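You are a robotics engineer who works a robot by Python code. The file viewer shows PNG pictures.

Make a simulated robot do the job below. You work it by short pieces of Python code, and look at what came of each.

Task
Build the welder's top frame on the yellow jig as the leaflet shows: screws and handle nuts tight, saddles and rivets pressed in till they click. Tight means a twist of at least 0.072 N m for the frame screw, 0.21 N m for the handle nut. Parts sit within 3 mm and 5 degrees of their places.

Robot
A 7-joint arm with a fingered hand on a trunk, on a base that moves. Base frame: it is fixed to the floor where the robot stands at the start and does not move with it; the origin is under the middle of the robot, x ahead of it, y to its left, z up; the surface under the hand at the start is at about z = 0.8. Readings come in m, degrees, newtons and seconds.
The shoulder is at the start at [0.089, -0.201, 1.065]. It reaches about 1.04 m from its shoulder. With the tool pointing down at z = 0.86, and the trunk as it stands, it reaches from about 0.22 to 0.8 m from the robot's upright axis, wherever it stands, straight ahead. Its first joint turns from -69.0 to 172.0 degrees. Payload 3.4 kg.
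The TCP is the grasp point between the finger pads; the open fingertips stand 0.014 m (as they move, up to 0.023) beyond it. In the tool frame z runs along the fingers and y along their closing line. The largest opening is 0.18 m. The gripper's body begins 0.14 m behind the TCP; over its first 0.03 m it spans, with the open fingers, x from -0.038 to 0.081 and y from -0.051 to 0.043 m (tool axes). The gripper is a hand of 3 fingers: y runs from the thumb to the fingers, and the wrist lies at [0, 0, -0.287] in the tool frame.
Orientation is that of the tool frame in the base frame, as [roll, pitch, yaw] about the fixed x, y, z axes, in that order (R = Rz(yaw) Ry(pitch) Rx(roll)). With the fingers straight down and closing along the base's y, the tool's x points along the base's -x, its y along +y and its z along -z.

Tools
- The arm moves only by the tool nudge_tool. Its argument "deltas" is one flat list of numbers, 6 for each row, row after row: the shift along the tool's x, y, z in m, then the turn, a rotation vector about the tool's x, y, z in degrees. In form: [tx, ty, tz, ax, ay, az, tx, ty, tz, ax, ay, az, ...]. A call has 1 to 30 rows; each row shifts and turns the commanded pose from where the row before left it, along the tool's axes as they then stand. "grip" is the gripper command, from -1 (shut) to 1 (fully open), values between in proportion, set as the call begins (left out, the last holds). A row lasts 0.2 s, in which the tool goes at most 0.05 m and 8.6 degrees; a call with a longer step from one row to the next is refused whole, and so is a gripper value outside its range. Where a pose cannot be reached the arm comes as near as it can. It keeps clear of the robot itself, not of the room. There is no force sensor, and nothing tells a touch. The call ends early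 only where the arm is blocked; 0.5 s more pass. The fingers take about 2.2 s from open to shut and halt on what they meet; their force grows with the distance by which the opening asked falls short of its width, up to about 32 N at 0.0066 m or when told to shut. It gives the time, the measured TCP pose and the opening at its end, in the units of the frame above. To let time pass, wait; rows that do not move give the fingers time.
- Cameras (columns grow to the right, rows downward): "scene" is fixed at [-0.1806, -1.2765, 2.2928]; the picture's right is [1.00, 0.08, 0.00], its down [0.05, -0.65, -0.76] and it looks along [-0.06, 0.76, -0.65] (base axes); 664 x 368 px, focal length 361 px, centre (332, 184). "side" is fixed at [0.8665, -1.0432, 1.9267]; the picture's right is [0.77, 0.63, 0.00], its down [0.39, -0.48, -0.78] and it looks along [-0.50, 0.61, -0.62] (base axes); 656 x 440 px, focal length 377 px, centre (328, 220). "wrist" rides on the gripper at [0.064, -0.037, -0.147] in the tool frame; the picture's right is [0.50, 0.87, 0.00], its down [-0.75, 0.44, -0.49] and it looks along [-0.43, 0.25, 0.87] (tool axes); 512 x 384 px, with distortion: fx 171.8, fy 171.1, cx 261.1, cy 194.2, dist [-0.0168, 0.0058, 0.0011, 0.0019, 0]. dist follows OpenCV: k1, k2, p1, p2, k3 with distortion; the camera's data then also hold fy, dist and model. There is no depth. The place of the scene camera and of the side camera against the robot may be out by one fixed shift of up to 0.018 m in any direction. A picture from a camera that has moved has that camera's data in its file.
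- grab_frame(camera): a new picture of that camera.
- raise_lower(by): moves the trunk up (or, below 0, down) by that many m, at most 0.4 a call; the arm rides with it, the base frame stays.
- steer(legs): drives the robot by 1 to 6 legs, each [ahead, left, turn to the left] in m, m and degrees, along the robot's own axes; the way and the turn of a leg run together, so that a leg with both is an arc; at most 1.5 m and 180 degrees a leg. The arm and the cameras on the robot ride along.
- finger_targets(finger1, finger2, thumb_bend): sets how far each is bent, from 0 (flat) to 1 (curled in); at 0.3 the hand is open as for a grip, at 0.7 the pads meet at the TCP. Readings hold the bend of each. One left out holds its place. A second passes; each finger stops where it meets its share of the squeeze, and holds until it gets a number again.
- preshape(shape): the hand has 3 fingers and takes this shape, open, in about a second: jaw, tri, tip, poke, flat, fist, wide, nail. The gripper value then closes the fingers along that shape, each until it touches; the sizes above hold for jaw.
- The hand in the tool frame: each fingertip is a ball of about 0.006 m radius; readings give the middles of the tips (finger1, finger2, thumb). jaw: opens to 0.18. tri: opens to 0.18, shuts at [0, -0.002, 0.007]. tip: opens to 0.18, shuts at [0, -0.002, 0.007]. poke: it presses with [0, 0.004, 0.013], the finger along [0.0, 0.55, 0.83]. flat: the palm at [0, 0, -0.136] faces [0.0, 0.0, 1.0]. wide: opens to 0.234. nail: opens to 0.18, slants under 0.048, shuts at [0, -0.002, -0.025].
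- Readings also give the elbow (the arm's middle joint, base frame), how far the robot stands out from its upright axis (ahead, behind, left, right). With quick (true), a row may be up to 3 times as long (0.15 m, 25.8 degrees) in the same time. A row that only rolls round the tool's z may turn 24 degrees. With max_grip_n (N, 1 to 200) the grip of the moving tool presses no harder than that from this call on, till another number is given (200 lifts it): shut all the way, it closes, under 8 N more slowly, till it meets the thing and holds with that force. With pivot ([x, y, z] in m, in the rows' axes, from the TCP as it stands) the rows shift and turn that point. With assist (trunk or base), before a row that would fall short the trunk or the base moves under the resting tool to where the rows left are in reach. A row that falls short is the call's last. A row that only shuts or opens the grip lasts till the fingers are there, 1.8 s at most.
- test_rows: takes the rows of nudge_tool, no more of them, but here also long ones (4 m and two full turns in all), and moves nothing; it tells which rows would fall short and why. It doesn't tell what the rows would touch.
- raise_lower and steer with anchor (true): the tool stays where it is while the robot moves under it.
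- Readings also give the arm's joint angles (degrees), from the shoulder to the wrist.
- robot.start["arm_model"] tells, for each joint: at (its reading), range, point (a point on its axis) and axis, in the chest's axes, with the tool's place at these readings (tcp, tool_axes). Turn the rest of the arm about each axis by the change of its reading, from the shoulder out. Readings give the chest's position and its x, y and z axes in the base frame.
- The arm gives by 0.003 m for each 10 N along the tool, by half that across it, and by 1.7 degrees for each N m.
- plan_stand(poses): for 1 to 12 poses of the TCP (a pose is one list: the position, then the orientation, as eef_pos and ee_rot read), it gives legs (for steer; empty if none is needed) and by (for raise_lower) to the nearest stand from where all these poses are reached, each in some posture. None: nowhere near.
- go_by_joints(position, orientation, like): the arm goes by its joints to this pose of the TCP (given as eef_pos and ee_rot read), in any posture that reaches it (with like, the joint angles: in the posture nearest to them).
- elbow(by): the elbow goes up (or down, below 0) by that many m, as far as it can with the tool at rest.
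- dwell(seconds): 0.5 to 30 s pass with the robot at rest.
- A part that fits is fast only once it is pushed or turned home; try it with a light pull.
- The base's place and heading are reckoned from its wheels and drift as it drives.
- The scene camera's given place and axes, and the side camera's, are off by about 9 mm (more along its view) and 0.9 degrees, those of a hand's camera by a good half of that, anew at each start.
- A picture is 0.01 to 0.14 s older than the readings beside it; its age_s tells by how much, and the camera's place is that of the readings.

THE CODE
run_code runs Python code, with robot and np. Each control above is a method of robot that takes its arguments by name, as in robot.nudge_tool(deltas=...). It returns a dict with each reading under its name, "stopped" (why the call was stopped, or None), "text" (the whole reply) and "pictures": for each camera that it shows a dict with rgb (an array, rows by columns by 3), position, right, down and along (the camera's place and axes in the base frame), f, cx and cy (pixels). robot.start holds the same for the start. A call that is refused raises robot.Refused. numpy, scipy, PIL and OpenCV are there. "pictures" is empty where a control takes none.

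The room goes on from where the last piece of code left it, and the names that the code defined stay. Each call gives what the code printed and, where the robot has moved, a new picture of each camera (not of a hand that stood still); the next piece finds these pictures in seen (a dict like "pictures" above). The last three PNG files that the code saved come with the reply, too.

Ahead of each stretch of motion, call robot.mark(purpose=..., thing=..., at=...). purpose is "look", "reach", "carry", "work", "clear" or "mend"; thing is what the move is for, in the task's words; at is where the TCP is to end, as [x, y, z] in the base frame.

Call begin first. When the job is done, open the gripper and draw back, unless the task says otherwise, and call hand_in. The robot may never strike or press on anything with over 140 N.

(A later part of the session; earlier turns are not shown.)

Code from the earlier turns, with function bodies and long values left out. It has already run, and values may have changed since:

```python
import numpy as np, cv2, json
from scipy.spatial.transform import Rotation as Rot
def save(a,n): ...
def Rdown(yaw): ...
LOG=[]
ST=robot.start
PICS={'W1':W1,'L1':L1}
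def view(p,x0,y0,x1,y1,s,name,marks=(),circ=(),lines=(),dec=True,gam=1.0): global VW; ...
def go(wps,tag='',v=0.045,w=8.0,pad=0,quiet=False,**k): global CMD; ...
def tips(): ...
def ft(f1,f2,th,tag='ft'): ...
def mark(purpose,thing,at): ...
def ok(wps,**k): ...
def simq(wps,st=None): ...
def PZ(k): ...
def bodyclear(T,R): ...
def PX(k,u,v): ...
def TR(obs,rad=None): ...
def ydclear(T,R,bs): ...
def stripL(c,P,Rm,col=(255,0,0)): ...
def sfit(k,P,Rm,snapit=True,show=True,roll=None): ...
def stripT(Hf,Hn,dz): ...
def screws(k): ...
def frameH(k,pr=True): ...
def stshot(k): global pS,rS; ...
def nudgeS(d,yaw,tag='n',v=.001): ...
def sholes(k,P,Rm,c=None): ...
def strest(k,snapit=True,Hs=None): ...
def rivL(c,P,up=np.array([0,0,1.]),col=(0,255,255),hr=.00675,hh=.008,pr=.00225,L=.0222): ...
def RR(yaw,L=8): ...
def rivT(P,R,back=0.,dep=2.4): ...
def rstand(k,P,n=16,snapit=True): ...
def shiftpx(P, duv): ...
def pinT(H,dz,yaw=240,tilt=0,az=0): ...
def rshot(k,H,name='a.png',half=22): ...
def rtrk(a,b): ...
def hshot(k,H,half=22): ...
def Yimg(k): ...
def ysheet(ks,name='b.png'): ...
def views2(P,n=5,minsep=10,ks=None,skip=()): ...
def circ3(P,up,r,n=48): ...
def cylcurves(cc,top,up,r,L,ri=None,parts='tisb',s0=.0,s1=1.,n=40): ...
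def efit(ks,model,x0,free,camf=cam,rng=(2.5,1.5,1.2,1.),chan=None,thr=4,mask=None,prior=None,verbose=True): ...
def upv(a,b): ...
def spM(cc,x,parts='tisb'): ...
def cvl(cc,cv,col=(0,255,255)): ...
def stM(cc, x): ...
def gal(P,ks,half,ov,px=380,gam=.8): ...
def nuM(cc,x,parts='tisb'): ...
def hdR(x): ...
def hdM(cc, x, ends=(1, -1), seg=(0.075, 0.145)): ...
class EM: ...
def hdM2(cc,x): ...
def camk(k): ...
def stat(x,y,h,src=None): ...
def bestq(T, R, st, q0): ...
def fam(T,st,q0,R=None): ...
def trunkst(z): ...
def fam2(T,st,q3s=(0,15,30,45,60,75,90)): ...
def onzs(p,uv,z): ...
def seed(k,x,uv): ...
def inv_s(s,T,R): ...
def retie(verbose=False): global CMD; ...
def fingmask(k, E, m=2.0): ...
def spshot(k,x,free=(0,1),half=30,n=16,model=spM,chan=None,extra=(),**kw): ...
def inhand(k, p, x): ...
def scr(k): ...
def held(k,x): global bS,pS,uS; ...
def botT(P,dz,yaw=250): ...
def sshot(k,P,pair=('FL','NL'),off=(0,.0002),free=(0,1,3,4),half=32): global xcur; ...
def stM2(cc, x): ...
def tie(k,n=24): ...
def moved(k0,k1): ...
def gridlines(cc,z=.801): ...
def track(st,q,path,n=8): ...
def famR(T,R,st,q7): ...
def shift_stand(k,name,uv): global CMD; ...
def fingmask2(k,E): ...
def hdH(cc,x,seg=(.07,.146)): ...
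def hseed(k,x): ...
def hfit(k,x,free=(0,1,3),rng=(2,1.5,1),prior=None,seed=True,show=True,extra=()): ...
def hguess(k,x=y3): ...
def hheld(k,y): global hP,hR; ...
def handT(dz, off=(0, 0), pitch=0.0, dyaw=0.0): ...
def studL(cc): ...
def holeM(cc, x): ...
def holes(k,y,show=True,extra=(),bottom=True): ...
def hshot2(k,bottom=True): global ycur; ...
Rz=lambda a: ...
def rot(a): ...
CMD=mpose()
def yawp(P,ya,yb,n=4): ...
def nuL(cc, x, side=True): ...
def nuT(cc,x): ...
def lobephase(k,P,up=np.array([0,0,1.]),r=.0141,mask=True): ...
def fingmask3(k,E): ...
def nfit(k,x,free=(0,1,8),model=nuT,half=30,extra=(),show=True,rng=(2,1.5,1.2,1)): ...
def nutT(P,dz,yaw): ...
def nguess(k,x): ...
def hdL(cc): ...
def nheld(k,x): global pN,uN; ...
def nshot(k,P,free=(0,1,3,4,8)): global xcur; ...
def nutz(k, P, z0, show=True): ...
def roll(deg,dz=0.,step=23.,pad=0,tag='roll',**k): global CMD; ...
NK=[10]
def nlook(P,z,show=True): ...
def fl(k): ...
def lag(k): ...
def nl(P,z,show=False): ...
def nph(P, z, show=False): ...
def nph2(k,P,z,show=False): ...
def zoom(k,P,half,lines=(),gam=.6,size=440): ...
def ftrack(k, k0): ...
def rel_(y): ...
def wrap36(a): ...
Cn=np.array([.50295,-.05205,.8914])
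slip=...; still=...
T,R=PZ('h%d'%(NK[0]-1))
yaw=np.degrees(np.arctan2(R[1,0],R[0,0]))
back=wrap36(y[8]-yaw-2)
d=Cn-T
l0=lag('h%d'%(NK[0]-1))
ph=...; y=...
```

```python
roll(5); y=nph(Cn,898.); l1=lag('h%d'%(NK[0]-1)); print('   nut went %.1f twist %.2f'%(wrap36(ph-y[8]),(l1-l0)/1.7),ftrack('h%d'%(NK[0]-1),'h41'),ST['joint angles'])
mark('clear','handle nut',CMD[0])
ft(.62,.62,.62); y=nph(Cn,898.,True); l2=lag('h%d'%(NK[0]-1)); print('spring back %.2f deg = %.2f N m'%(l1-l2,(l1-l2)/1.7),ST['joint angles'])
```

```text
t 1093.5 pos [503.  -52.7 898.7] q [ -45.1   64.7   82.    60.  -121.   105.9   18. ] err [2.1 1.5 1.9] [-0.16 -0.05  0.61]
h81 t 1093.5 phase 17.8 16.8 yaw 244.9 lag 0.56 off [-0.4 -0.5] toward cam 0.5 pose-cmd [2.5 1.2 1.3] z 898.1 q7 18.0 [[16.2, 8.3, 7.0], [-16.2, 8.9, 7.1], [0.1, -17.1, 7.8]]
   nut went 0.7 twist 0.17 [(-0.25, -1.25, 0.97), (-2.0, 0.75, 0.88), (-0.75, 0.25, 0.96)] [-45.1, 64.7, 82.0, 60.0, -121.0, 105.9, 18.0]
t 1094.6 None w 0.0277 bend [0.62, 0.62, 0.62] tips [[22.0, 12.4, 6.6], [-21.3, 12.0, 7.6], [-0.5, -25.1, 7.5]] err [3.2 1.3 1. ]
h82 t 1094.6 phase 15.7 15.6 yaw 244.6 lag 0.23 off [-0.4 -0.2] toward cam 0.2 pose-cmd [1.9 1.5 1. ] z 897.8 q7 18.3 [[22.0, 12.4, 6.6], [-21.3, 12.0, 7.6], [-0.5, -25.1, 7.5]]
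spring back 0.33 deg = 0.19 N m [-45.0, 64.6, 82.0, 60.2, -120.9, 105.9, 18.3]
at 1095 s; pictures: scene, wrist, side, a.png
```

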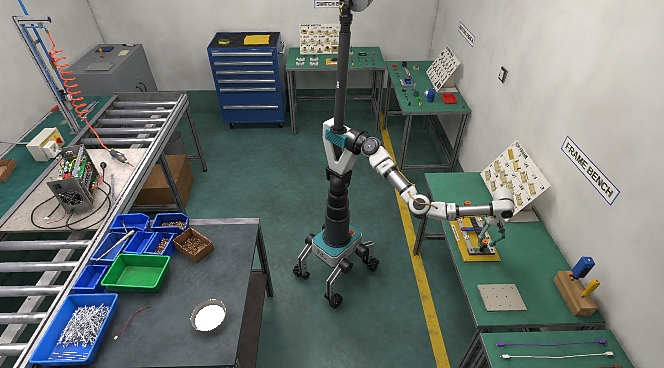

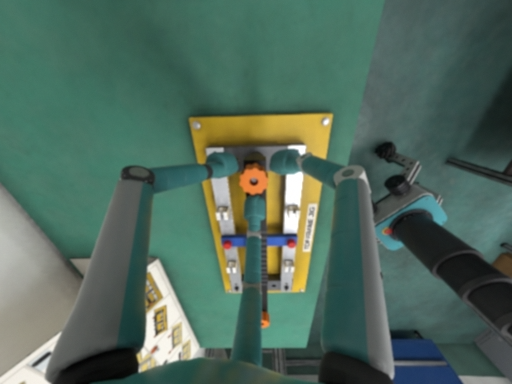

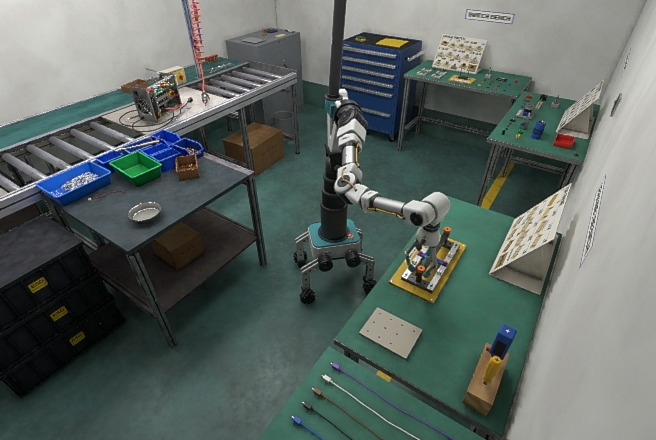

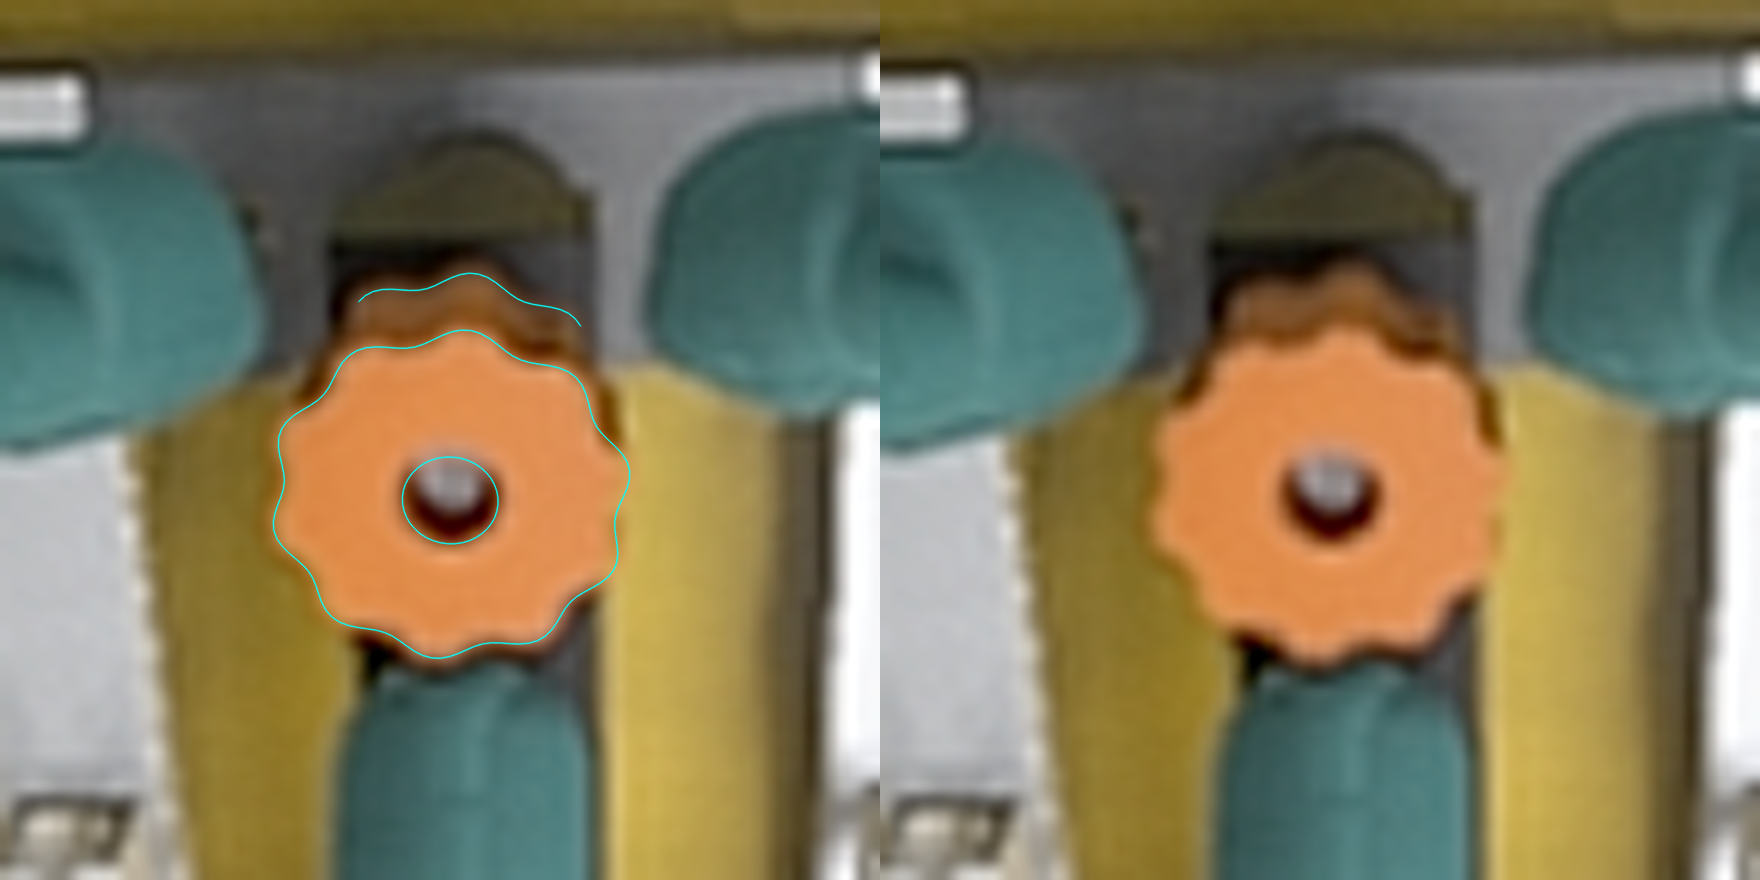

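```python
mark('work','handle nut',Cn+[0,0,.009])
Cn=np.array([.5027,-.0522,.8914])
T,R=PZ('h82'); yaw=np.degrees(np.arctan2(R[1,0],R[0,0]))%360
roll(yaw-121.8,dz=-4.7,step=24); y=nph(Cn,898.); d=(PZ('h%d'%(NK[0]-1))[0]-Cn)[:2]-(y[:2]*1e-3-Cn[:2]); print(np.round(d*1e3,1))
if np.linalg.norm(d)>.0009: go([(CMD[0]-np.r_[d,0],CMD[1])],'n'); y=nph(Cn,898.)
ft(.667,.667,.667); y=nph(Cn,898.)
go([(CMD[0]-[0,0,.005],CMD[1])],'press',pad=3); y=nph(Cn,898.); ph=y[8]; k0_='h%d'%(NK[0]-1); l0=lag(k0_)
for i in range(3):
    roll(6); y=nph(Cn,898.,True); adv=wrap36(ph-y[8]); ph=y[8]; l=lag('h%d'%(NK[0]-1))-l0; f_=ftrack('h%d'%(NK[0]-1),k0_)
    print('   nut went %.1f twist %.2f'%(adv,l/1.7),f_)
```

```text
t 1096.6 pos [503.2 -51.9 902.5] q [ -41.    64.5   82.3   60.4 -124.5  108.4  139.9] err [2.3 2.3 0.9] [0.09 0.05 0.4 ]
h83 t 1096.6 phase 15.4 15.8 yaw 122.1 lag 0.48 off [ 0.2 -0.3] toward cam -0.3 pose-cmd [2.1 2.3 0.7] z 902.3 q7 139.9 [[21.7, 12.3, 6.9], [-21.3, 12.0, 7.6], [-0.5, -25.1, 7.5]]
[0.2 0.5]
t 1097.9 None w 0.0143 bend [0.65, 0.65, 0.66] tips [[15.8, 8.9, 7.5], [-14.6, 10.3, 8.0], [-0.4, -17.0, 7.5]] err [1.4 1.8 2.2]
h84 t 1097.9 phase 14.8 15.4 yaw 122.0 lag 0.47 off [ 0.7 -0.4] toward cam -0.8 pose-cmd [1.4 1.7 1.4] z 902.9 q7 139.8 [[15.8, 8.9, 7.5], [-14.6, 10.3, 8.0], [-0.4, -17.0, 7.5]]
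t 1099.2 pos [502.2 -52.5 899.8] w 0.0148 q [ -41   64   82   60 -124  108  140] err [1.3 1.7 3.3] [-0.03 -0.15  0.6 ]
h85 t 1099.2 phase 12.8 14.5 yaw 122.1 lag 0.55 off [ 0.4 -0.4] toward cam -0.6 pose-cmd [1.9 2.  4.3] z 900.8 q7 139.7 [[14.7, 8.0, 6.2], [-15.0, 9.0, 8.9], [0.0, -18.7, 7.1]]
t 1100.0 pos [502.6 -52.8 899.5] q [ -40.2   64.3   81.8   60.2 -125.1  108.1  145.4] err [1.7 1.4 3. ] [ 0.02 -0.22  0.7 ]
h86 t 1100.0 phase 14.2 14.8 yaw 116.2 lag 0.58 off [ 0.2 -1. ] toward cam -0.8 pose-cmd [2.2 1.4 3.9] z 900.4 q7 145.4 [[16.1, 7.6, 8.6], [-15.4, 10.2, 8.2], [0.5, -17.7, 8.2]]
   nut went -1.3 twist 0.02 [(0.25, -1.0, 0.98), (1.0, 0.25, 1.0), (0.0, 0.0, 1.0)]
t 1100.9 pos [502.1 -51.5 899.2] q [ -39.5   64.1   81.7   60.6 -125.8  108.4  151.5] err [1.2 2.7 2.7] [-0.12 -0.15  0.4 ]
h87 t 1100.9 phase 15.6 14.7 yaw 110.0 lag 0.45 off [ 0.4 -0.6] toward cam -0.7 pose-cmd [1.6 1.7 3. ] z 899.5 q7 151.5 [[15.5, 6.5, 7.8], [-15.7, 8.8, 8.2], [0.5, -17.7, 8.2]]
   nut went -1.5 twist -0.06 [(0.5, -1.25, 0.95), (-0.75, 0.0, 1.0), (0.5, 0.25, 1.0)]
t 1101.7 pos [502.  -51.6 899. ] q [ -38.8   64.    81.6   60.5 -126.4  108.8  157.1] err [1.1 2.6 2.5] [-0.01 -0.1   0.5 ]
h88 t 1101.7 phase 14.9 15.4 yaw 104.1 lag 0.56 off [ 0.4 -0.4] toward cam -0.5 pose-cmd [1.4 1.6 2.5] z 899.1 q7 157.1 [[17.0, 7.4, 8.2], [-16.4, 9.7, 8.4], [0.5, -17.7, 8.2]]
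   nut went 0.7 twist 0.00 [(0.0, -1.75, 0.93), (0.5, 0.5, 1.0), (0.5, 0.25, 0.99)]
at 1102 s; pictures: scene, wrist, side, a.png
```

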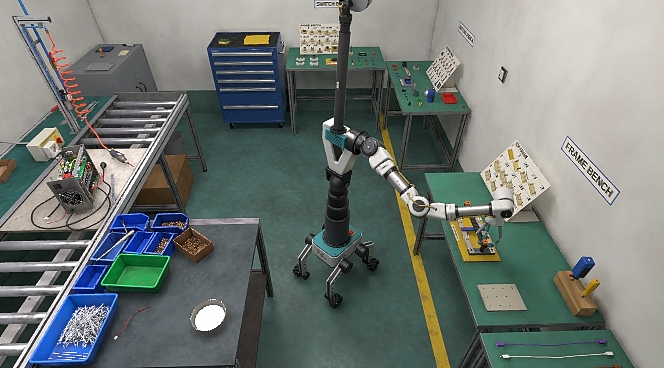

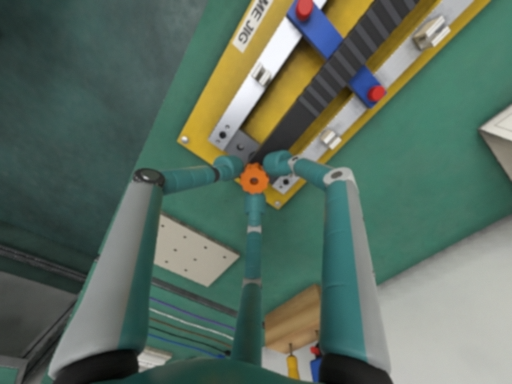

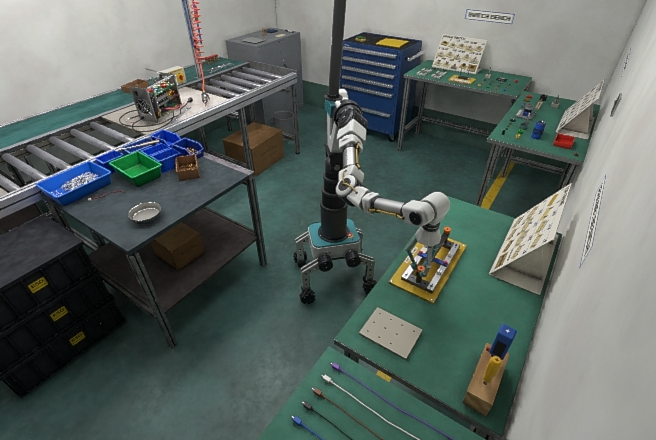

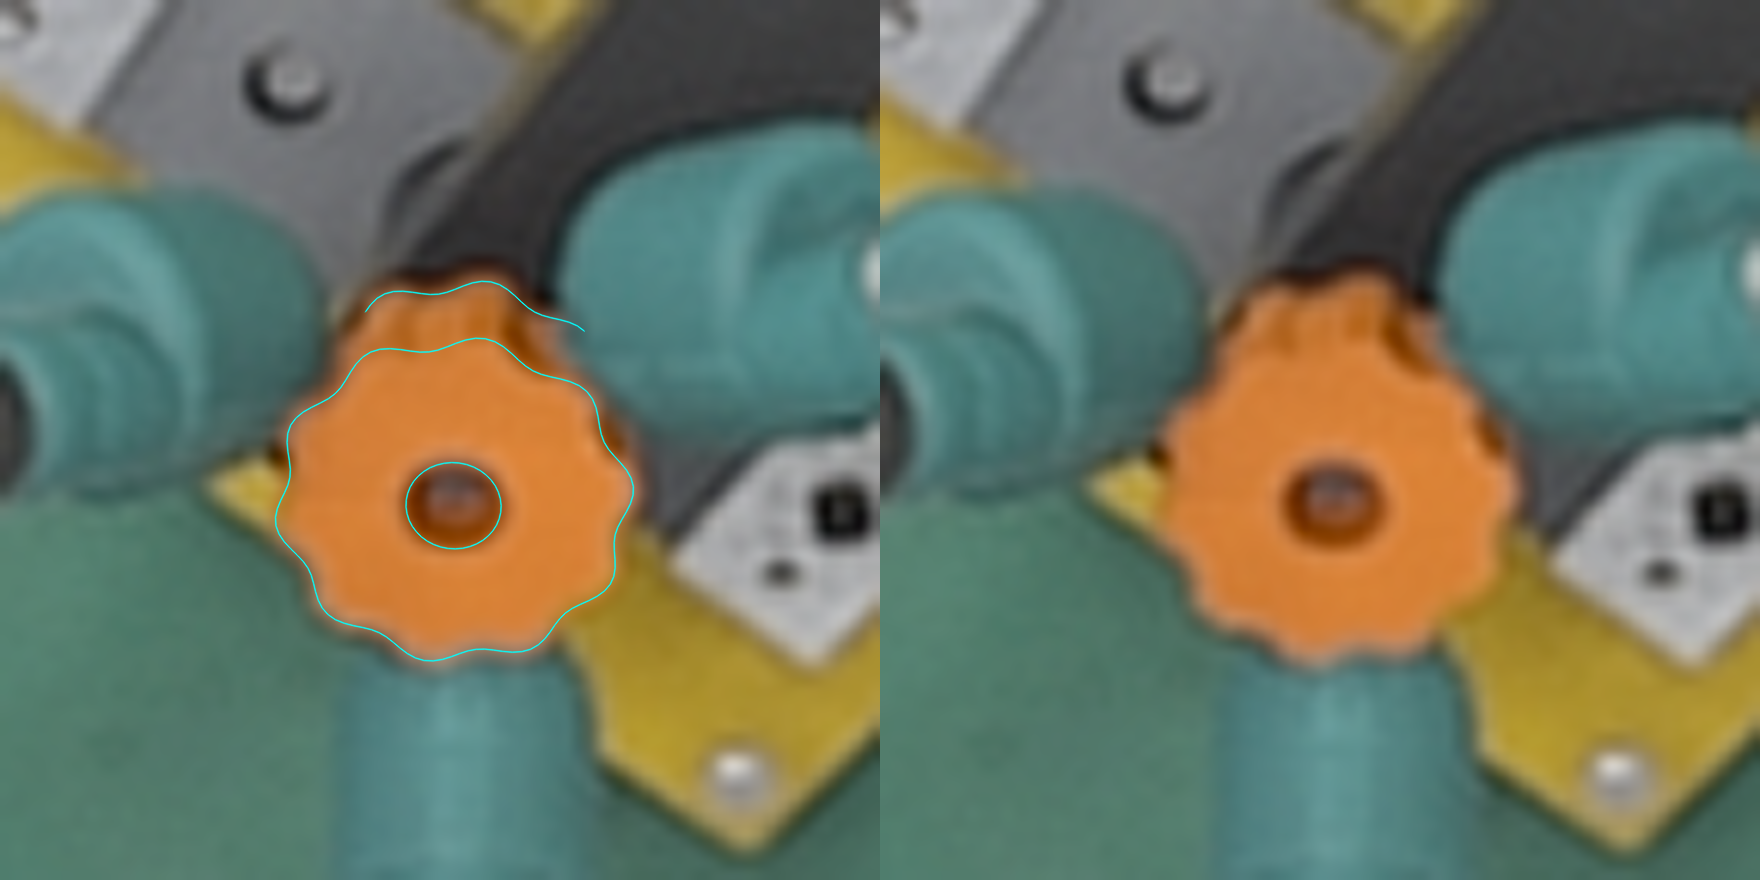

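```python
A=[];ag=[]
for i in range(12):
    s=robot.grab_frame(camera='wrist'); p=s['pictures']['wrist']; A.append(p['rgb'].astype(np.float32)); ag.append(p['age_s'])
print(ag); A=np.array(A); sd=A.std(0).mean(2); print(sd.mean(),sd[150:240,200:310].max())
print({k:PICS[k]['age_s'] for k in ['h41','h42','h43','h58','h73','h88']})
for tag,r in LOG[-45:]:
    print(tag,r['time'],r['gripper_width'],r['bend'],r['joint angles'][6],np.round(np.array(r['fingertips'])*1e3,1).tolist())
```

```text
[0.039, 0.039, 0.039, 0.039, 0.039, 0.039, 0.039, 0.039, 0.039, 0.039, 0.039, 0.039]
5.965582 10.425317
{'h41': 0.039, 'h42': 0.044, 'h43': 0.047, 'h58': 0.049, 'h73': 0.03, 'h88': 0.039}
roll 1042.8 0.0142 [0.65, 0.65, 0.65] 163.2 [[15.8, 8.3, 6.6], [-15.3, 9.1, 8.2], [-0.9, -15.4, 6.7]]
ft 1043.9 0.028 [0.62, 0.62, 0.61] 163.1 [[22.0, 11.4, 7.0], [-20.5, 12.7, 7.0], [-0.2, -24.6, 6.5]]
roll 1047.5 0.028 [0.62, 0.62, 0.61] -160.7 [[22.0, 11.4, 7.0], [-21.4, 12.6, 6.6], [-0.2, -24.6, 6.5]]
ft 1048.6 0.0145 [0.65, 0.65, 0.66] -160.6 [[15.9, 9.1, 8.4], [-15.8, 9.3, 7.9], [-0.5, -15.6, 8.2]]
roll 1052.4 0.0154 [0.65, 0.64, 0.66] 165.9 [[15.9, 9.2, 8.3], [-15.8, 9.3, 7.9], [-0.9, -16.8, 7.7]]
ft 1053.6 0.0268 [0.62, 0.62, 0.62] 165.8 [[22.4, 12.0, 7.7], [-22.4, 12.1, 8.1], [0.2, -24.6, 8.4]]
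roll 1057.2 0.0271 [0.62, 0.62, 0.62] -162.6 [[22.4, 12.0, 7.7], [-21.1, 12.3, 8.2], [0.2, -24.6, 8.4]]
ft 1058.7 0.0146 [0.65, 0.65, 0.66] -162.5 [[14.9, 9.1, 6.7], [-15.8, 9.7, 7.9], [0.4, -16.5, 8.8]]
roll 1061.5 0.0148 [0.65, 0.65, 0.64] 54.9 [[17.8, 7.7, 7.9], [-14.0, 8.5, 7.2], [-0.5, -18.1, 7.1]]
roll 1062.8 0.0153 [0.65, 0.65, 0.66] 82.5 [[14.4, 9.9, 7.7], [-15.9, 7.9, 8.5], [-0.3, -17.0, 8.4]]
roll 1063.6 0.015 [0.65, 0.65, 0.66] 103.0 [[17.5, 7.1, 8.1], [-15.0, 9.3, 7.5], [-0.3, -17.0, 8.4]]
roll 1064.5 0.0154 [0.65, 0.64, 0.66] 122.2 [[15.2, 8.7, 8.2], [-17.1, 7.9, 8.3], [0.3, -18.0, 8.1]]
roll 1065.3 0.0174 [0.65, 0.64, 0.66] 142.7 [[11.6, 12.6, 8.0], [-19.9, 5.4, 8.8], [-0.4, -17.3, 7.9]]
roll 1066.2 0.0091 [0.66, 0.67, 0.66] 162.0 [[20.6, -4.8, 5.7], [-5.8, 19.1, 4.7], [0.2, -16.9, 8.0]]
ft 1067.5 0.0281 [0.62, 0.62, 0.62] 162.1 [[21.5, 12.9, 6.9], [-20.3, 13.3, 7.3], [0.2, -25.1, 7.3]]
roll 1070.1 0.0281 [0.62, 0.62, 0.62] -25.2 [[21.5, 12.9, 6.9], [-20.7, 12.0, 7.0], [0.2, -25.1, 7.3]]
n 1071.1 0.0281 [0.62, 0.62, 0.62] -25.3 [[21.5, 12.9, 6.9], [-20.7, 12.0, 7.0], [0.2, -25.1, 7.3]]
ft 1072.4 0.0144 [0.65, 0.65, 0.65] -25.3 [[15.0, 9.4, 6.6], [-14.2, 9.8, 6.7], [0.3, -17.0, 6.9]]
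roll 1074.0 0.0144 [0.65, 0.65, 0.65] 65.1 [[15.1, 7.9, 7.5], [-14.3, 10.0, 7.2], [0.3, -17.0, 6.9]]
roll 1075.4 0.0136 [0.65, 0.65, 0.65] 158.6 [[15.9, 7.8, 7.6], [-14.0, 11.8, 7.2], [-0.1, -16.2, 7.6]]
ft 1076.5 0.0279 [0.62, 0.62, 0.62] 158.9 [[22.3, 12.4, 6.8], [-20.4, 13.2, 7.6], [-0.2, -24.4, 6.7]]
roll 1079.3 0.0278 [0.62, 0.62, 0.62] -62.2 [[20.8, 12.5, 6.8], [-20.4, 13.2, 7.6], [-0.2, -24.4, 6.7]]
ft 1080.4 0.0147 [0.65, 0.65, 0.66] -62.1 [[15.2, 8.7, 7.9], [-14.9, 9.1, 8.5], [-0.8, -16.8, 7.7]]
roll 1081.4 0.0155 [0.65, 0.65, 0.66] -54.5 [[15.8, 8.2, 7.0], [-14.5, 10.2, 8.4], [0.1, -17.9, 8.5]]
roll 1082.3 0.0146 [0.65, 0.65, 0.66] -47.0 [[15.5, 10.8, 7.8], [-17.4, 6.2, 7.2], [0.1, -15.5, 7.1]]
roll 1083.1 0.0147 [0.64, 0.65, 0.66] -38.6 [[18.7, 7.5, 7.8], [-13.7, 9.9, 8.1], [-0.6, -17.1, 7.1]]
roll 1083.9 0.0144 [0.65, 0.64, 0.67] -31.6 [[14.2, 9.3, 9.1], [-16.8, 7.7, 8.0], [-0.2, -16.3, 7.5]]
roll 1084.7 0.0143 [0.65, 0.65, 0.67] -23.8 [[14.2, 9.3, 9.1], [-16.7, 7.9, 8.3], [-0.2, -16.3, 7.5]]
roll 1085.6 0.0137 [0.64, 0.65, 0.66] -14.7 [[18.2, 7.1, 6.3], [-13.4, 12.1, 7.2], [0.3, -16.0, 7.3]]
roll 1086.4 0.0209 [0.69, 0.65, 0.66] -5.6 [[0.2, 17.1, 4.7], [-13.8, 9.0, 8.0], [0.0, -19.8, 8.6]]
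ft 1087.4 0.0288 [0.62, 0.62, 0.62] -5.5 [[21.3, 13.1, 7.2], [-22.1, 12.8, 7.6], [-0.7, -24.4, 7.9]]
n 1088.1 0.0277 [0.62, 0.62, 0.62] -4.1 [[21.1, 12.5, 7.4], [-22.1, 12.8, 7.6], [-0.7, -24.4, 7.9]]
ft 1089.3 0.0152 [0.65, 0.65, 0.65] -4.2 [[15.7, 9.1, 8.2], [-15.6, 8.9, 8.2], [0.1, -16.8, 7.0]]
press 1090.3 0.0157 [0.65, 0.65, 0.66] -4.2 [[16.3, 8.8, 7.7], [-15.6, 8.9, 8.2], [-0.2, -18.6, 8.5]]
roll 1091.2 0.0159 [0.64, 0.65, 0.66] 1.4 [[16.6, 7.6, 9.5], [-15.0, 10.0, 8.2], [0.3, -17.8, 8.4]]
roll 1092.0 0.0156 [0.64, 0.65, 0.65] 7.3 [[16.6, 7.6, 9.5], [-15.0, 10.0, 8.2], [0.3, -17.8, 8.4]]
roll 1092.8 0.0145 [0.65, 0.65, 0.66] 12.9 [[16.5, 6.8, 7.3], [-13.5, 9.5, 8.1], [-0.1, -16.5, 7.7]]
roll 1093.5 0.0145 [0.65, 0.65, 0.64] 18.0 [[16.2, 8.3, 7.0], [-16.2, 8.9, 7.1], [0.1, -17.1, 7.8]]
ft 1094.6 0.0277 [0.62, 0.62, 0.62] 18.3 [[22.0, 12.4, 6.6], [-21.3, 12.0, 7.6], [-0.5, -25.1, 7.5]]
roll 1096.6 0.0278 [0.62, 0.62, 0.62] 139.9 [[21.7, 12.3, 6.9], [-21.3, 12.0, 7.6], [-0.5, -25.1, 7.5]]
ft 1097.9 0.0143 [0.65, 0.65, 0.66] 139.8 [[15.8, 8.9, 7.5], [-14.6, 10.3, 8.0], [-0.4, -17.0, 7.5]]
press 1099.2 0.0148 [0.65, 0.65, 0.65] 139.7 [[14.7, 8.0, 6.2], [-15.0, 9.0, 8.9], [0.0, -18.7, 7.1]]
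roll 1100.0 0.0156 [0.65, 0.65, 0.65] 145.4 [[16.1, 7.6, 8.6], [-15.4, 10.2, 8.2], [0.5, -17.7, 8.2]]
roll 1100.9 0.0151 [0.65, 0.65, 0.65] 151.5 [[15.5, 6.5, 7.8], [-15.7, 8.8, 8.2], [0.5, -17.7, 8.2]]
roll 1101.7 0.015 [0.65, 0.64, 0.66] 157.1 [[17.0, 7.4, 8.2], [-16.4, 9.7, 8.4], [0.5, -17.7, 8.2]]
at 1102 s; pictures: none, as the robot has not moved
```

```python
ft(.62,.62,.62); y=nph(Cn,898.); lb=lag('h%d'%(NK[0]-1))
T,R=PZ('h%d'%(NK[0]-1)); yaw=np.degrees(np.arctan2(R[1,0],R[0,0])); back=140+wrap36(y[8]-(yaw+140)-0)
roll(-back,dz=-4.5,step=24); y=nph(Cn,898.); l0=lag('h%d'%(NK[0]-1))
ft(.669,.669,.669); y=nph(Cn,898.); ph=y[8]; k0_='h%d'%(NK[0]-1)
for i in range(3):
    roll(44,dz=4. if i==0 else 0,step=22); y=nph(Cn,898.,True); adv=wrap36(ph-y[8]); ph=y[8]; l=lag('h%d'%(NK[0]-1))-l0; f_=ftrack('h%d'%(NK[0]-1),k0_)
    print('   nut went %.1f twist %.2f'%(adv,l/1.7),f_)
    tp=np.array(tips())
    if np.abs(tp[:,:2]-[[15.7,9],[-15.7,9],[0,-17]]).max()>9: break
```

```text
t 1102.8 None w 0.0276 bend [0.62, 0.62, 0.62] tips [[22.0, 12.2, 7.6], [-21.1, 12.3, 8.4], [0.4, -25.5, 7.3]] err [1.6 3.1 0.8]
h89 t 1102.8 phase 14.8 14.9 yaw 104.0 lag 0.43 off [ 0.4 -0.5] toward cam -0.7 pose-cmd [1.9 2.1 1. ] z 897.6 q7 157.4 [[22.0, 12.2, 7.6], [-21.1, 12.3, 8.4], [0.4, -25.5, 7.3]]
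t 1104.9 pos [502.3 -51.4 902.2] q [ -53.2   65.6   83.7   59.6 -114.5  103.1   33.7] err [1.4 2.8 1.1] [-0.05 -0.05  0.37]
h90 t 1104.9 phase 15.1 14.6 yaw 230.8 lag 0.38 off [0.1 0.1] toward cam -0.1 pose-cmd [2.  1.9 1.1] z 902.1 q7 33.7 [[22.0, 12.2, 7.6], [-21.1, 12.3, 8.4], [0.4, -25.5, 7.3]]
t 1106.1 None w 0.0147 bend [0.65, 0.65, 0.66] tips [[15.3, 8.7, 8.0], [-15.3, 9.1, 6.4], [-0.2, -17.0, 6.8]] err [0.9 1.7 0.8]
h91 t 1106.1 phase 15.0 15.5 yaw 230.8 lag 0.36 off [-0.2  0.1] toward cam -0.0 pose-cmd [2.1 1.2 1.1] z 902.1 q7 33.7 [[15.3, 8.7, 8.0], [-15.3, 9.1, 6.4], [-0.2, -17.0, 6.8]]
t 1107.3 pos [503.4 -50.8 900. ] q [ -49.2   65.2   82.6   59.9 -117.5  104.3   76.6] err [2.5 3.4 2.9] [-0.19 -0.21  0.87]
h92 t 1107.3 phase 13.6 14.2 yaw 187.3 lag 0.89 off [-0.2 -0. ] toward cam 0.2 pose-cmd [2.  2.7 2.7] z 899.7 q7 76.6 [[3.4, 18.7, 6.5], [-13.8, 9.6, 9.1], [-0.1, -17.3, 8.7]]
   nut went 1.4 twist 0.30 [(0.25, 11.5, 0.95), (0.25, -2.5, 0.95), (-0.5, -1.5, 0.91)]
at 1107 s; pictures: scene, wrist, side, a.png
```

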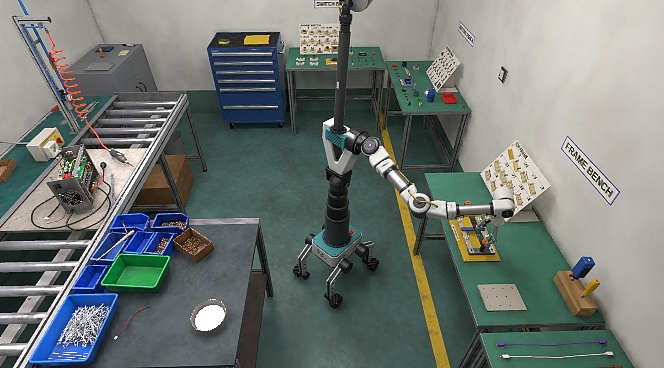

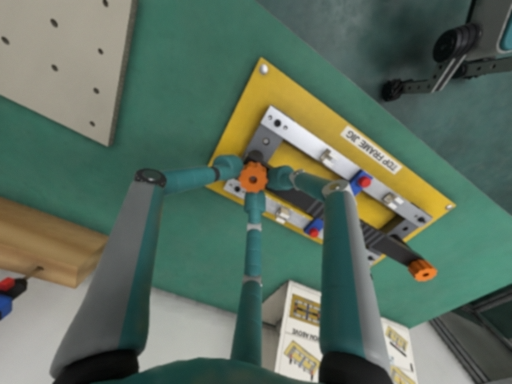

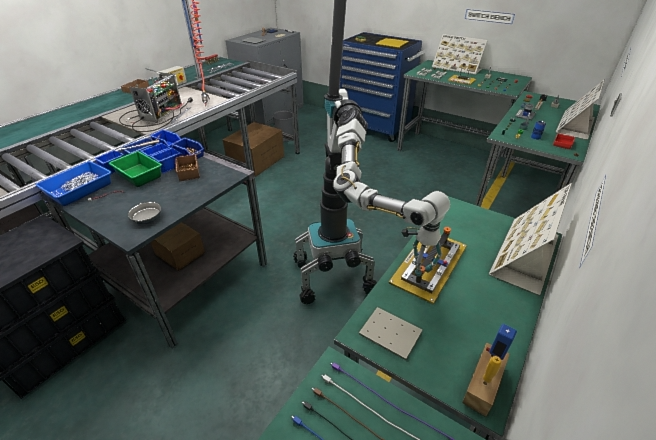

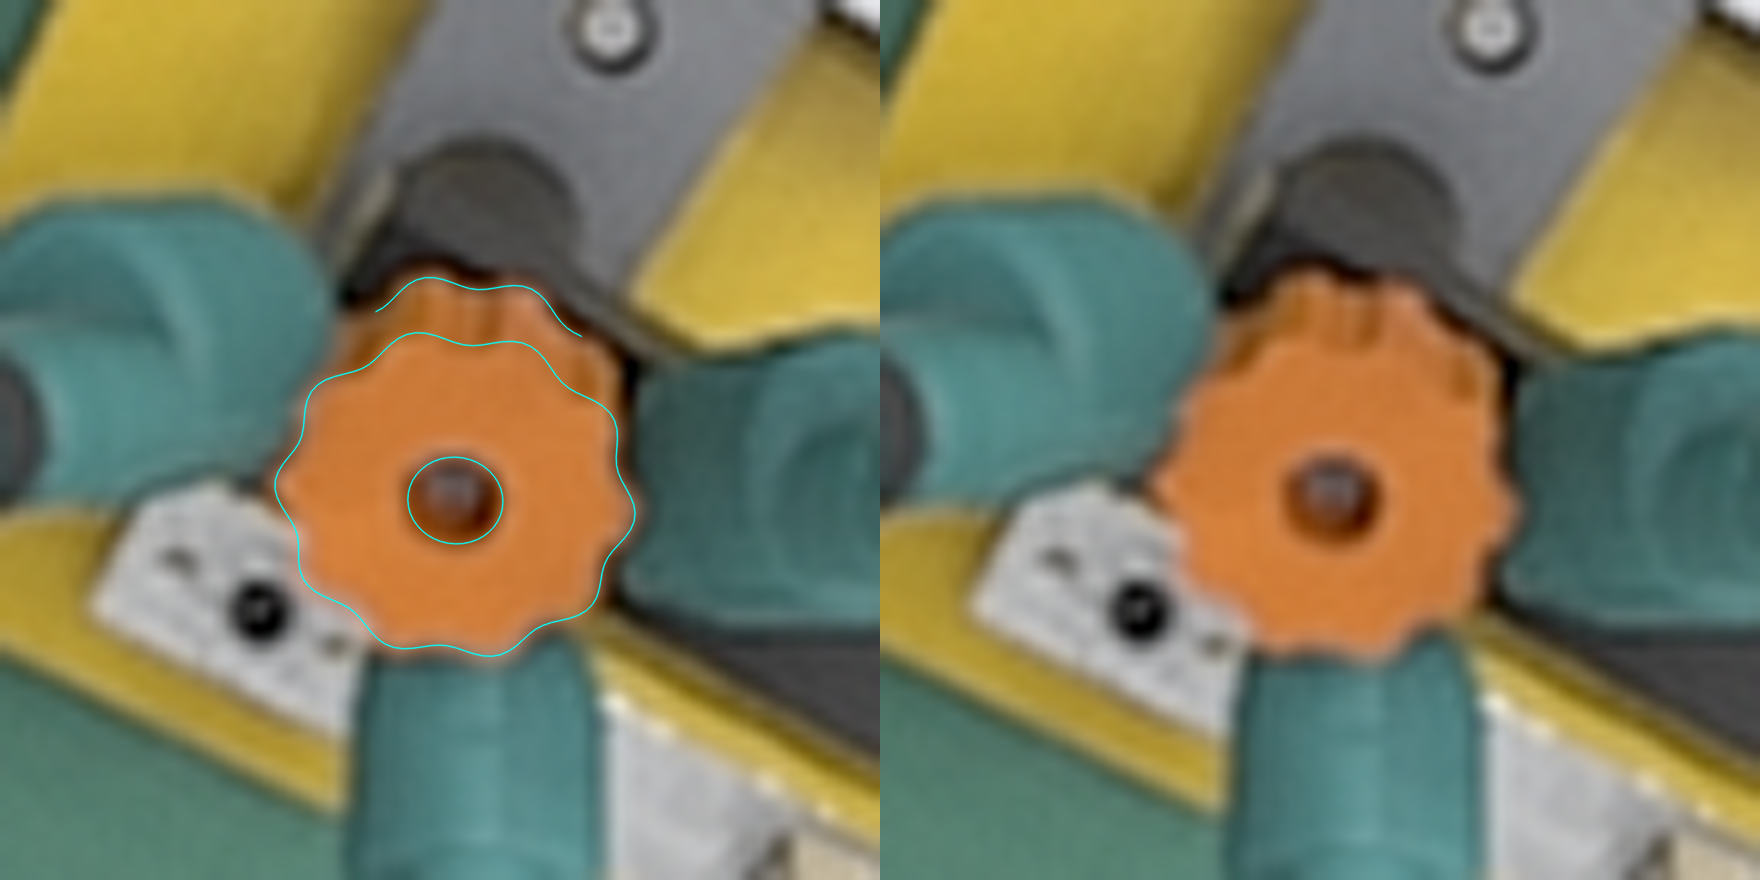

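```python
for i in range(2):
    roll(24,step=24); y=nph(Cn,898.,True); adv=wrap36(ph-y[8]); ph=y[8]; l=lag('h%d'%(NK[0]-1))-l0; f_=ftrack('h%d'%(NK[0]-1),k0_)
    print('   nut went %.1f twist %.2f'%(adv,l/1.7),f_)
```

```text
t 1108.3 pos [505.8 -54.6 899.2] q [ -47.    64.8   82.7   60.3 -119.5  105.4  100.4] err [ 4.8 -0.4  2.2] [-0.02 -0.24  0.57]
h93 t 1108.3 phase 16.0 14.8 yaw 163.0 lag 0.55 off [-0.1  0.9] toward cam -0.0 pose-cmd [ 4.7 -0.8  1.5] z 898.5 q7 100.4 [[21.1, 5.0, 8.6], [-14.6, 6.1, 8.7], [0.5, -15.2, 8.9]]
   nut went -2.4 twist 0.11 [(1.5, -7.5, 0.93), (-1.5, -2.75, 0.91), (2.0, 0.5, 0.9)]
t 1109.1 pos [503.5 -50.6 898.6] q [ -44.5   64.7   82.1   60.2 -121.5  106.4  124. ] err [2.6 3.6 1.6] [-0.26  0.01  0.47]
h94 t 1109.1 phase 14.9 15.8 yaw 138.9 lag 0.49 off [0.  0.6] toward cam 0.2 pose-cmd [2.8 2.3 1.8] z 898.8 q7 124.0 [[18.0, 9.3, 6.9], [-16.5, 5.8, 6.8], [1.1, -17.8, 7.7]]
   nut went 1.1 twist 0.07 [(2.75, 0.5, 0.88), (-1.25, -1.0, 0.89), (-1.25, -1.0, 0.89)]
at 1109 s; pictures: scene, wrist, side, a.png
```

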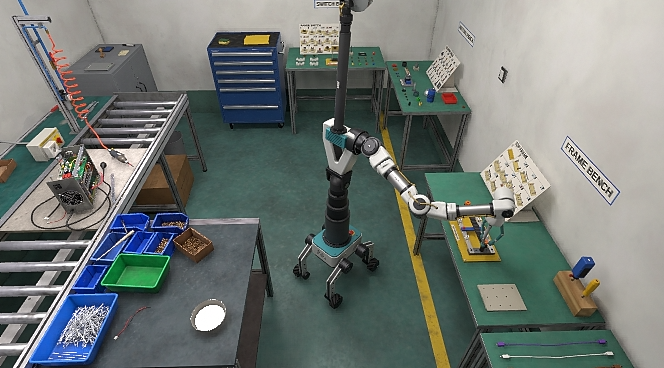

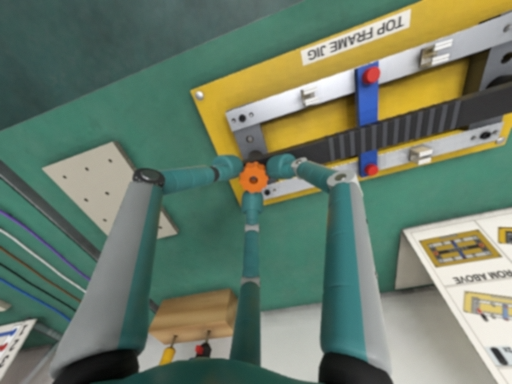

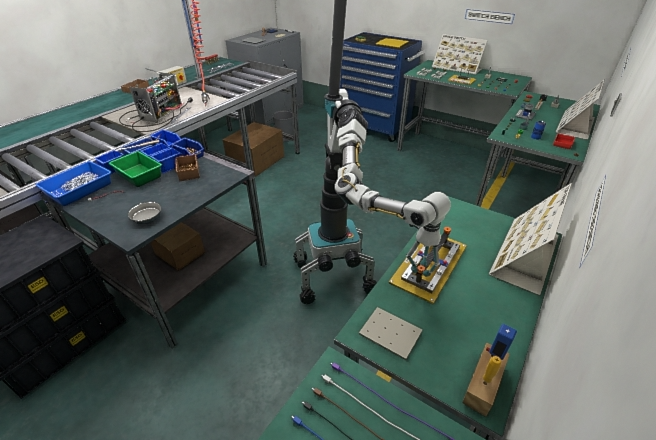

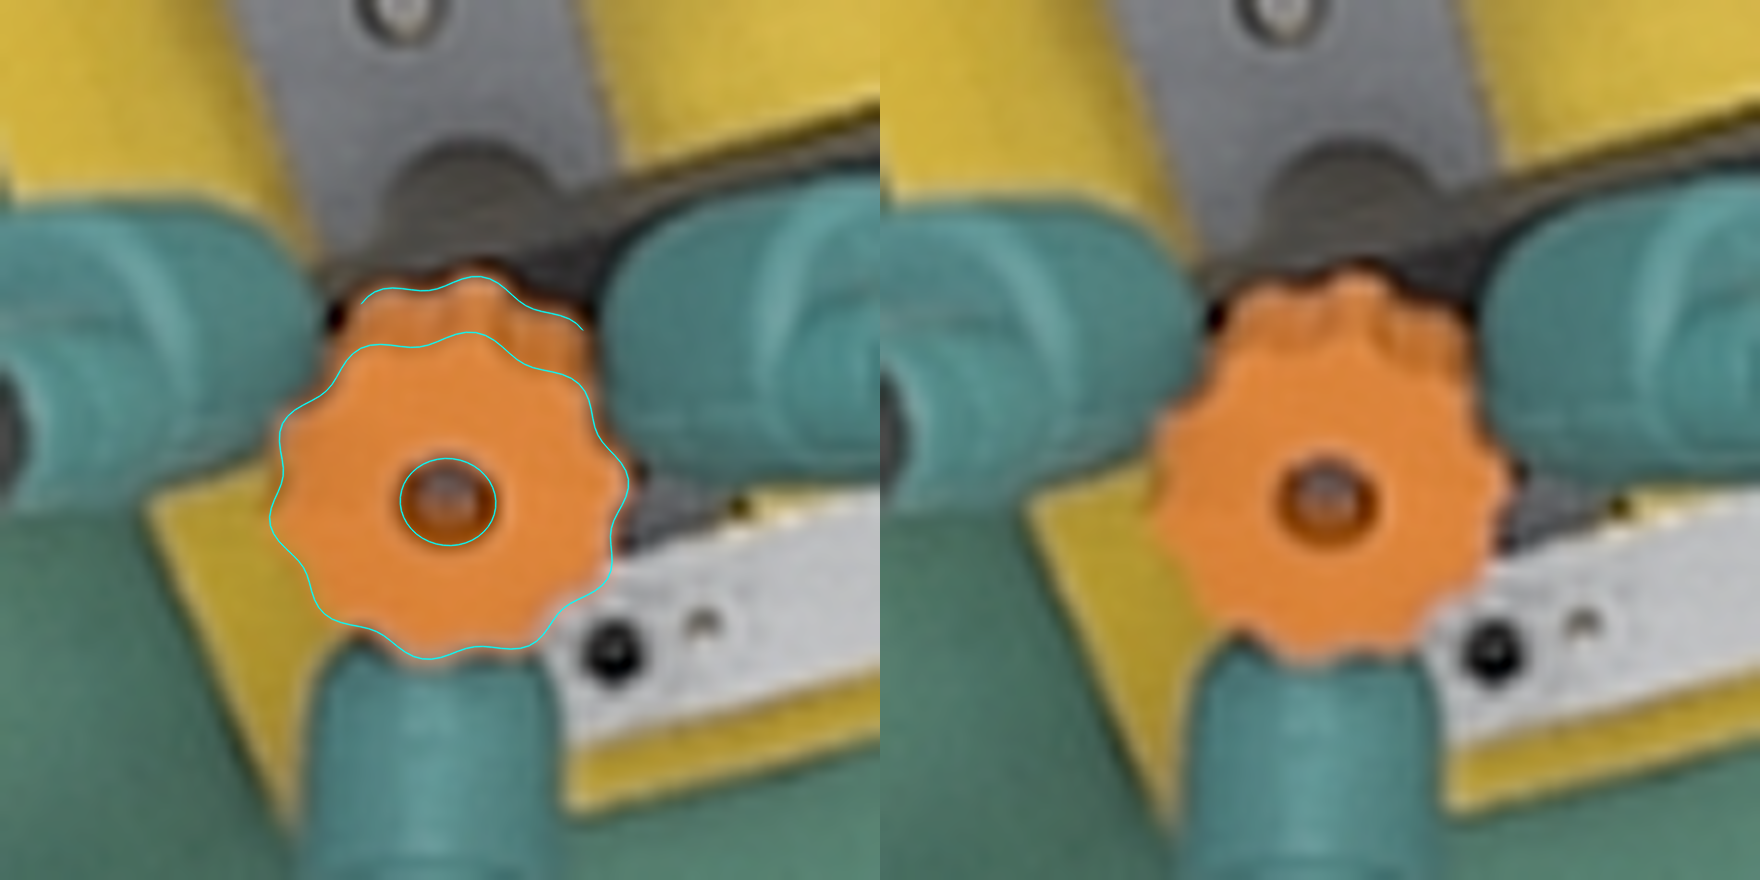

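```python
mark('clear','handle nut',CMD[0])
ft(.62,.62,.62); y=nph(Cn,898.,True); k='h%d'%(NK[0]-1); print({n:np.round(v*1e3,1) for n,v in scr(k).items()})
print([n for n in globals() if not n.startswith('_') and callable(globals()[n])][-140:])
```

```text
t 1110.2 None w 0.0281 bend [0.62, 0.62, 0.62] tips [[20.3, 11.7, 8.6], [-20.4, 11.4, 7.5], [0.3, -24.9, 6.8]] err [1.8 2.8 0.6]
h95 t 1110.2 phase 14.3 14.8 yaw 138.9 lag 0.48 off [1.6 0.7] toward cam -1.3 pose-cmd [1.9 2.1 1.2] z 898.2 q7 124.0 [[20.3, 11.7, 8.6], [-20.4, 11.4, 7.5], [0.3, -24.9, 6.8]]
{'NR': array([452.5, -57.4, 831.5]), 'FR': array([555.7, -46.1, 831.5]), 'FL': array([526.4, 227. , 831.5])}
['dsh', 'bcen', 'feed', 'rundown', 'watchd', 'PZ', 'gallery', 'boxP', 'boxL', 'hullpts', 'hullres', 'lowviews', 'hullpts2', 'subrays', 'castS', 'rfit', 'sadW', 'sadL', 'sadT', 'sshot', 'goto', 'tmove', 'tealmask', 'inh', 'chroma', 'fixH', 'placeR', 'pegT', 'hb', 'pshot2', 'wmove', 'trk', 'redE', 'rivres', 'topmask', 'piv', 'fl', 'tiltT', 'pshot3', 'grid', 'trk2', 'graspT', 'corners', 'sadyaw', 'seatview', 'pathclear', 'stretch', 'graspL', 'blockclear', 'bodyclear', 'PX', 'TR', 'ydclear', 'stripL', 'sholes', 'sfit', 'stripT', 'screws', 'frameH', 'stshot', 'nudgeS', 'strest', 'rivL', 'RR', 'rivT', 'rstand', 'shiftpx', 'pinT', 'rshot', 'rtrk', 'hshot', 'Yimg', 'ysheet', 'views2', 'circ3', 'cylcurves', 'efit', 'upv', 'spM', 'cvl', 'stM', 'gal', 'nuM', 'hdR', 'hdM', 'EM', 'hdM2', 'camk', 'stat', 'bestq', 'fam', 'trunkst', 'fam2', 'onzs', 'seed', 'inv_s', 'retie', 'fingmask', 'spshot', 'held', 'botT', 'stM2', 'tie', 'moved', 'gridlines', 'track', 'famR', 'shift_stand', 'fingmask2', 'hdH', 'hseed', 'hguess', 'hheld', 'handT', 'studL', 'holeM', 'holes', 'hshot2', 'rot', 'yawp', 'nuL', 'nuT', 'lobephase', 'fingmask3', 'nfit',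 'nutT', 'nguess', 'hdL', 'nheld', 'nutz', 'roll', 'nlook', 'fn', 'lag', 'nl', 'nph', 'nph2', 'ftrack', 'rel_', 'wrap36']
at 1110 s; pictures: scene, wrist, side, a.png
```

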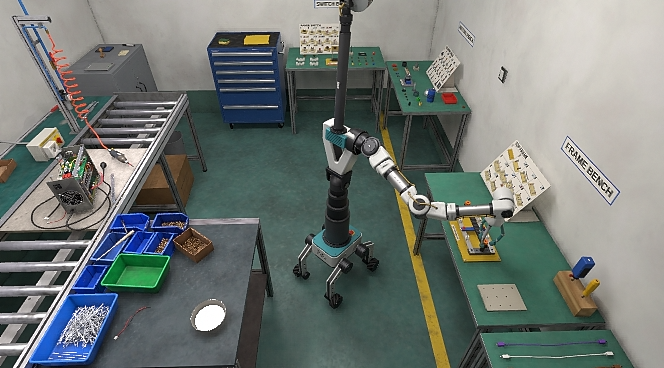

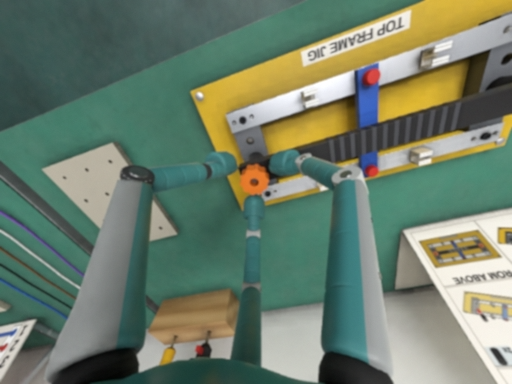

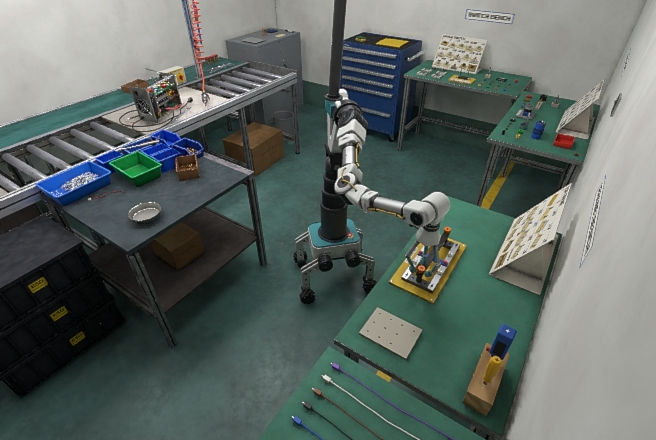

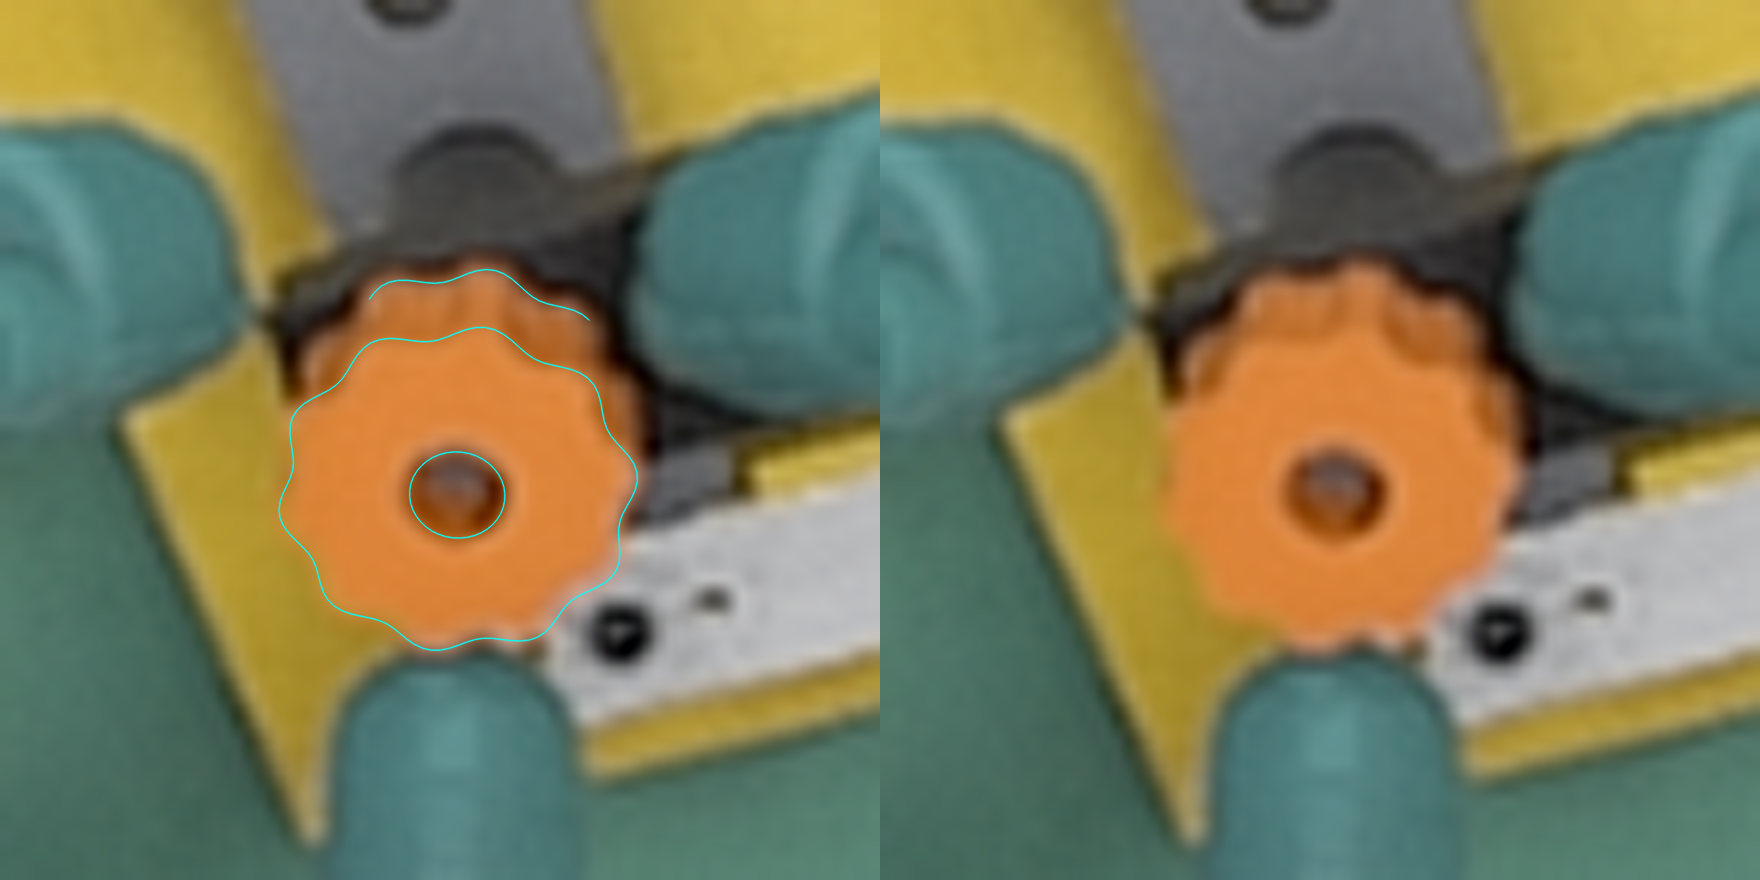

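```python
w1=[(CMD[0]+[0,.002,.03],Rdown(139),.02)]
w2=[(np.array([.478,.075,.975]),Rdown(155))]
w3=[(np.array([.37,.10,1.05]),Rdown(158))]
assert ok(w1+w2+w3); simq(w1+w2+w3)
mark('clear','top frame',w2[0][0])
go(w1+w2,'up',pad=2,grip=1.0)
cc=tie('i8',32); print({n:np.round(v*1e3,1) for n,v in scr('i8').items()})
save(view(PICS['i8'],60,70,450,290,4.9,None,gam=.85),'a.png')
```

```text
NOT OK: would fall short: row 3 (row 3: joint 1, 6 at its end (1 is at the shoulder); short by 0.054 m and 1.0 degrees; another posture of the arm reaches the last pose; with assist the robot looks for a place from which the rows are in reach)
Traceback (most recent call last):
  File "code682", line 4, in <module>
    assert ok(w1+w2+w3); simq(w1+w2+w3)
           ~~^^^^^^^^^^
AssertionError
at 1110 s; pictures: scene, wrist, side
```

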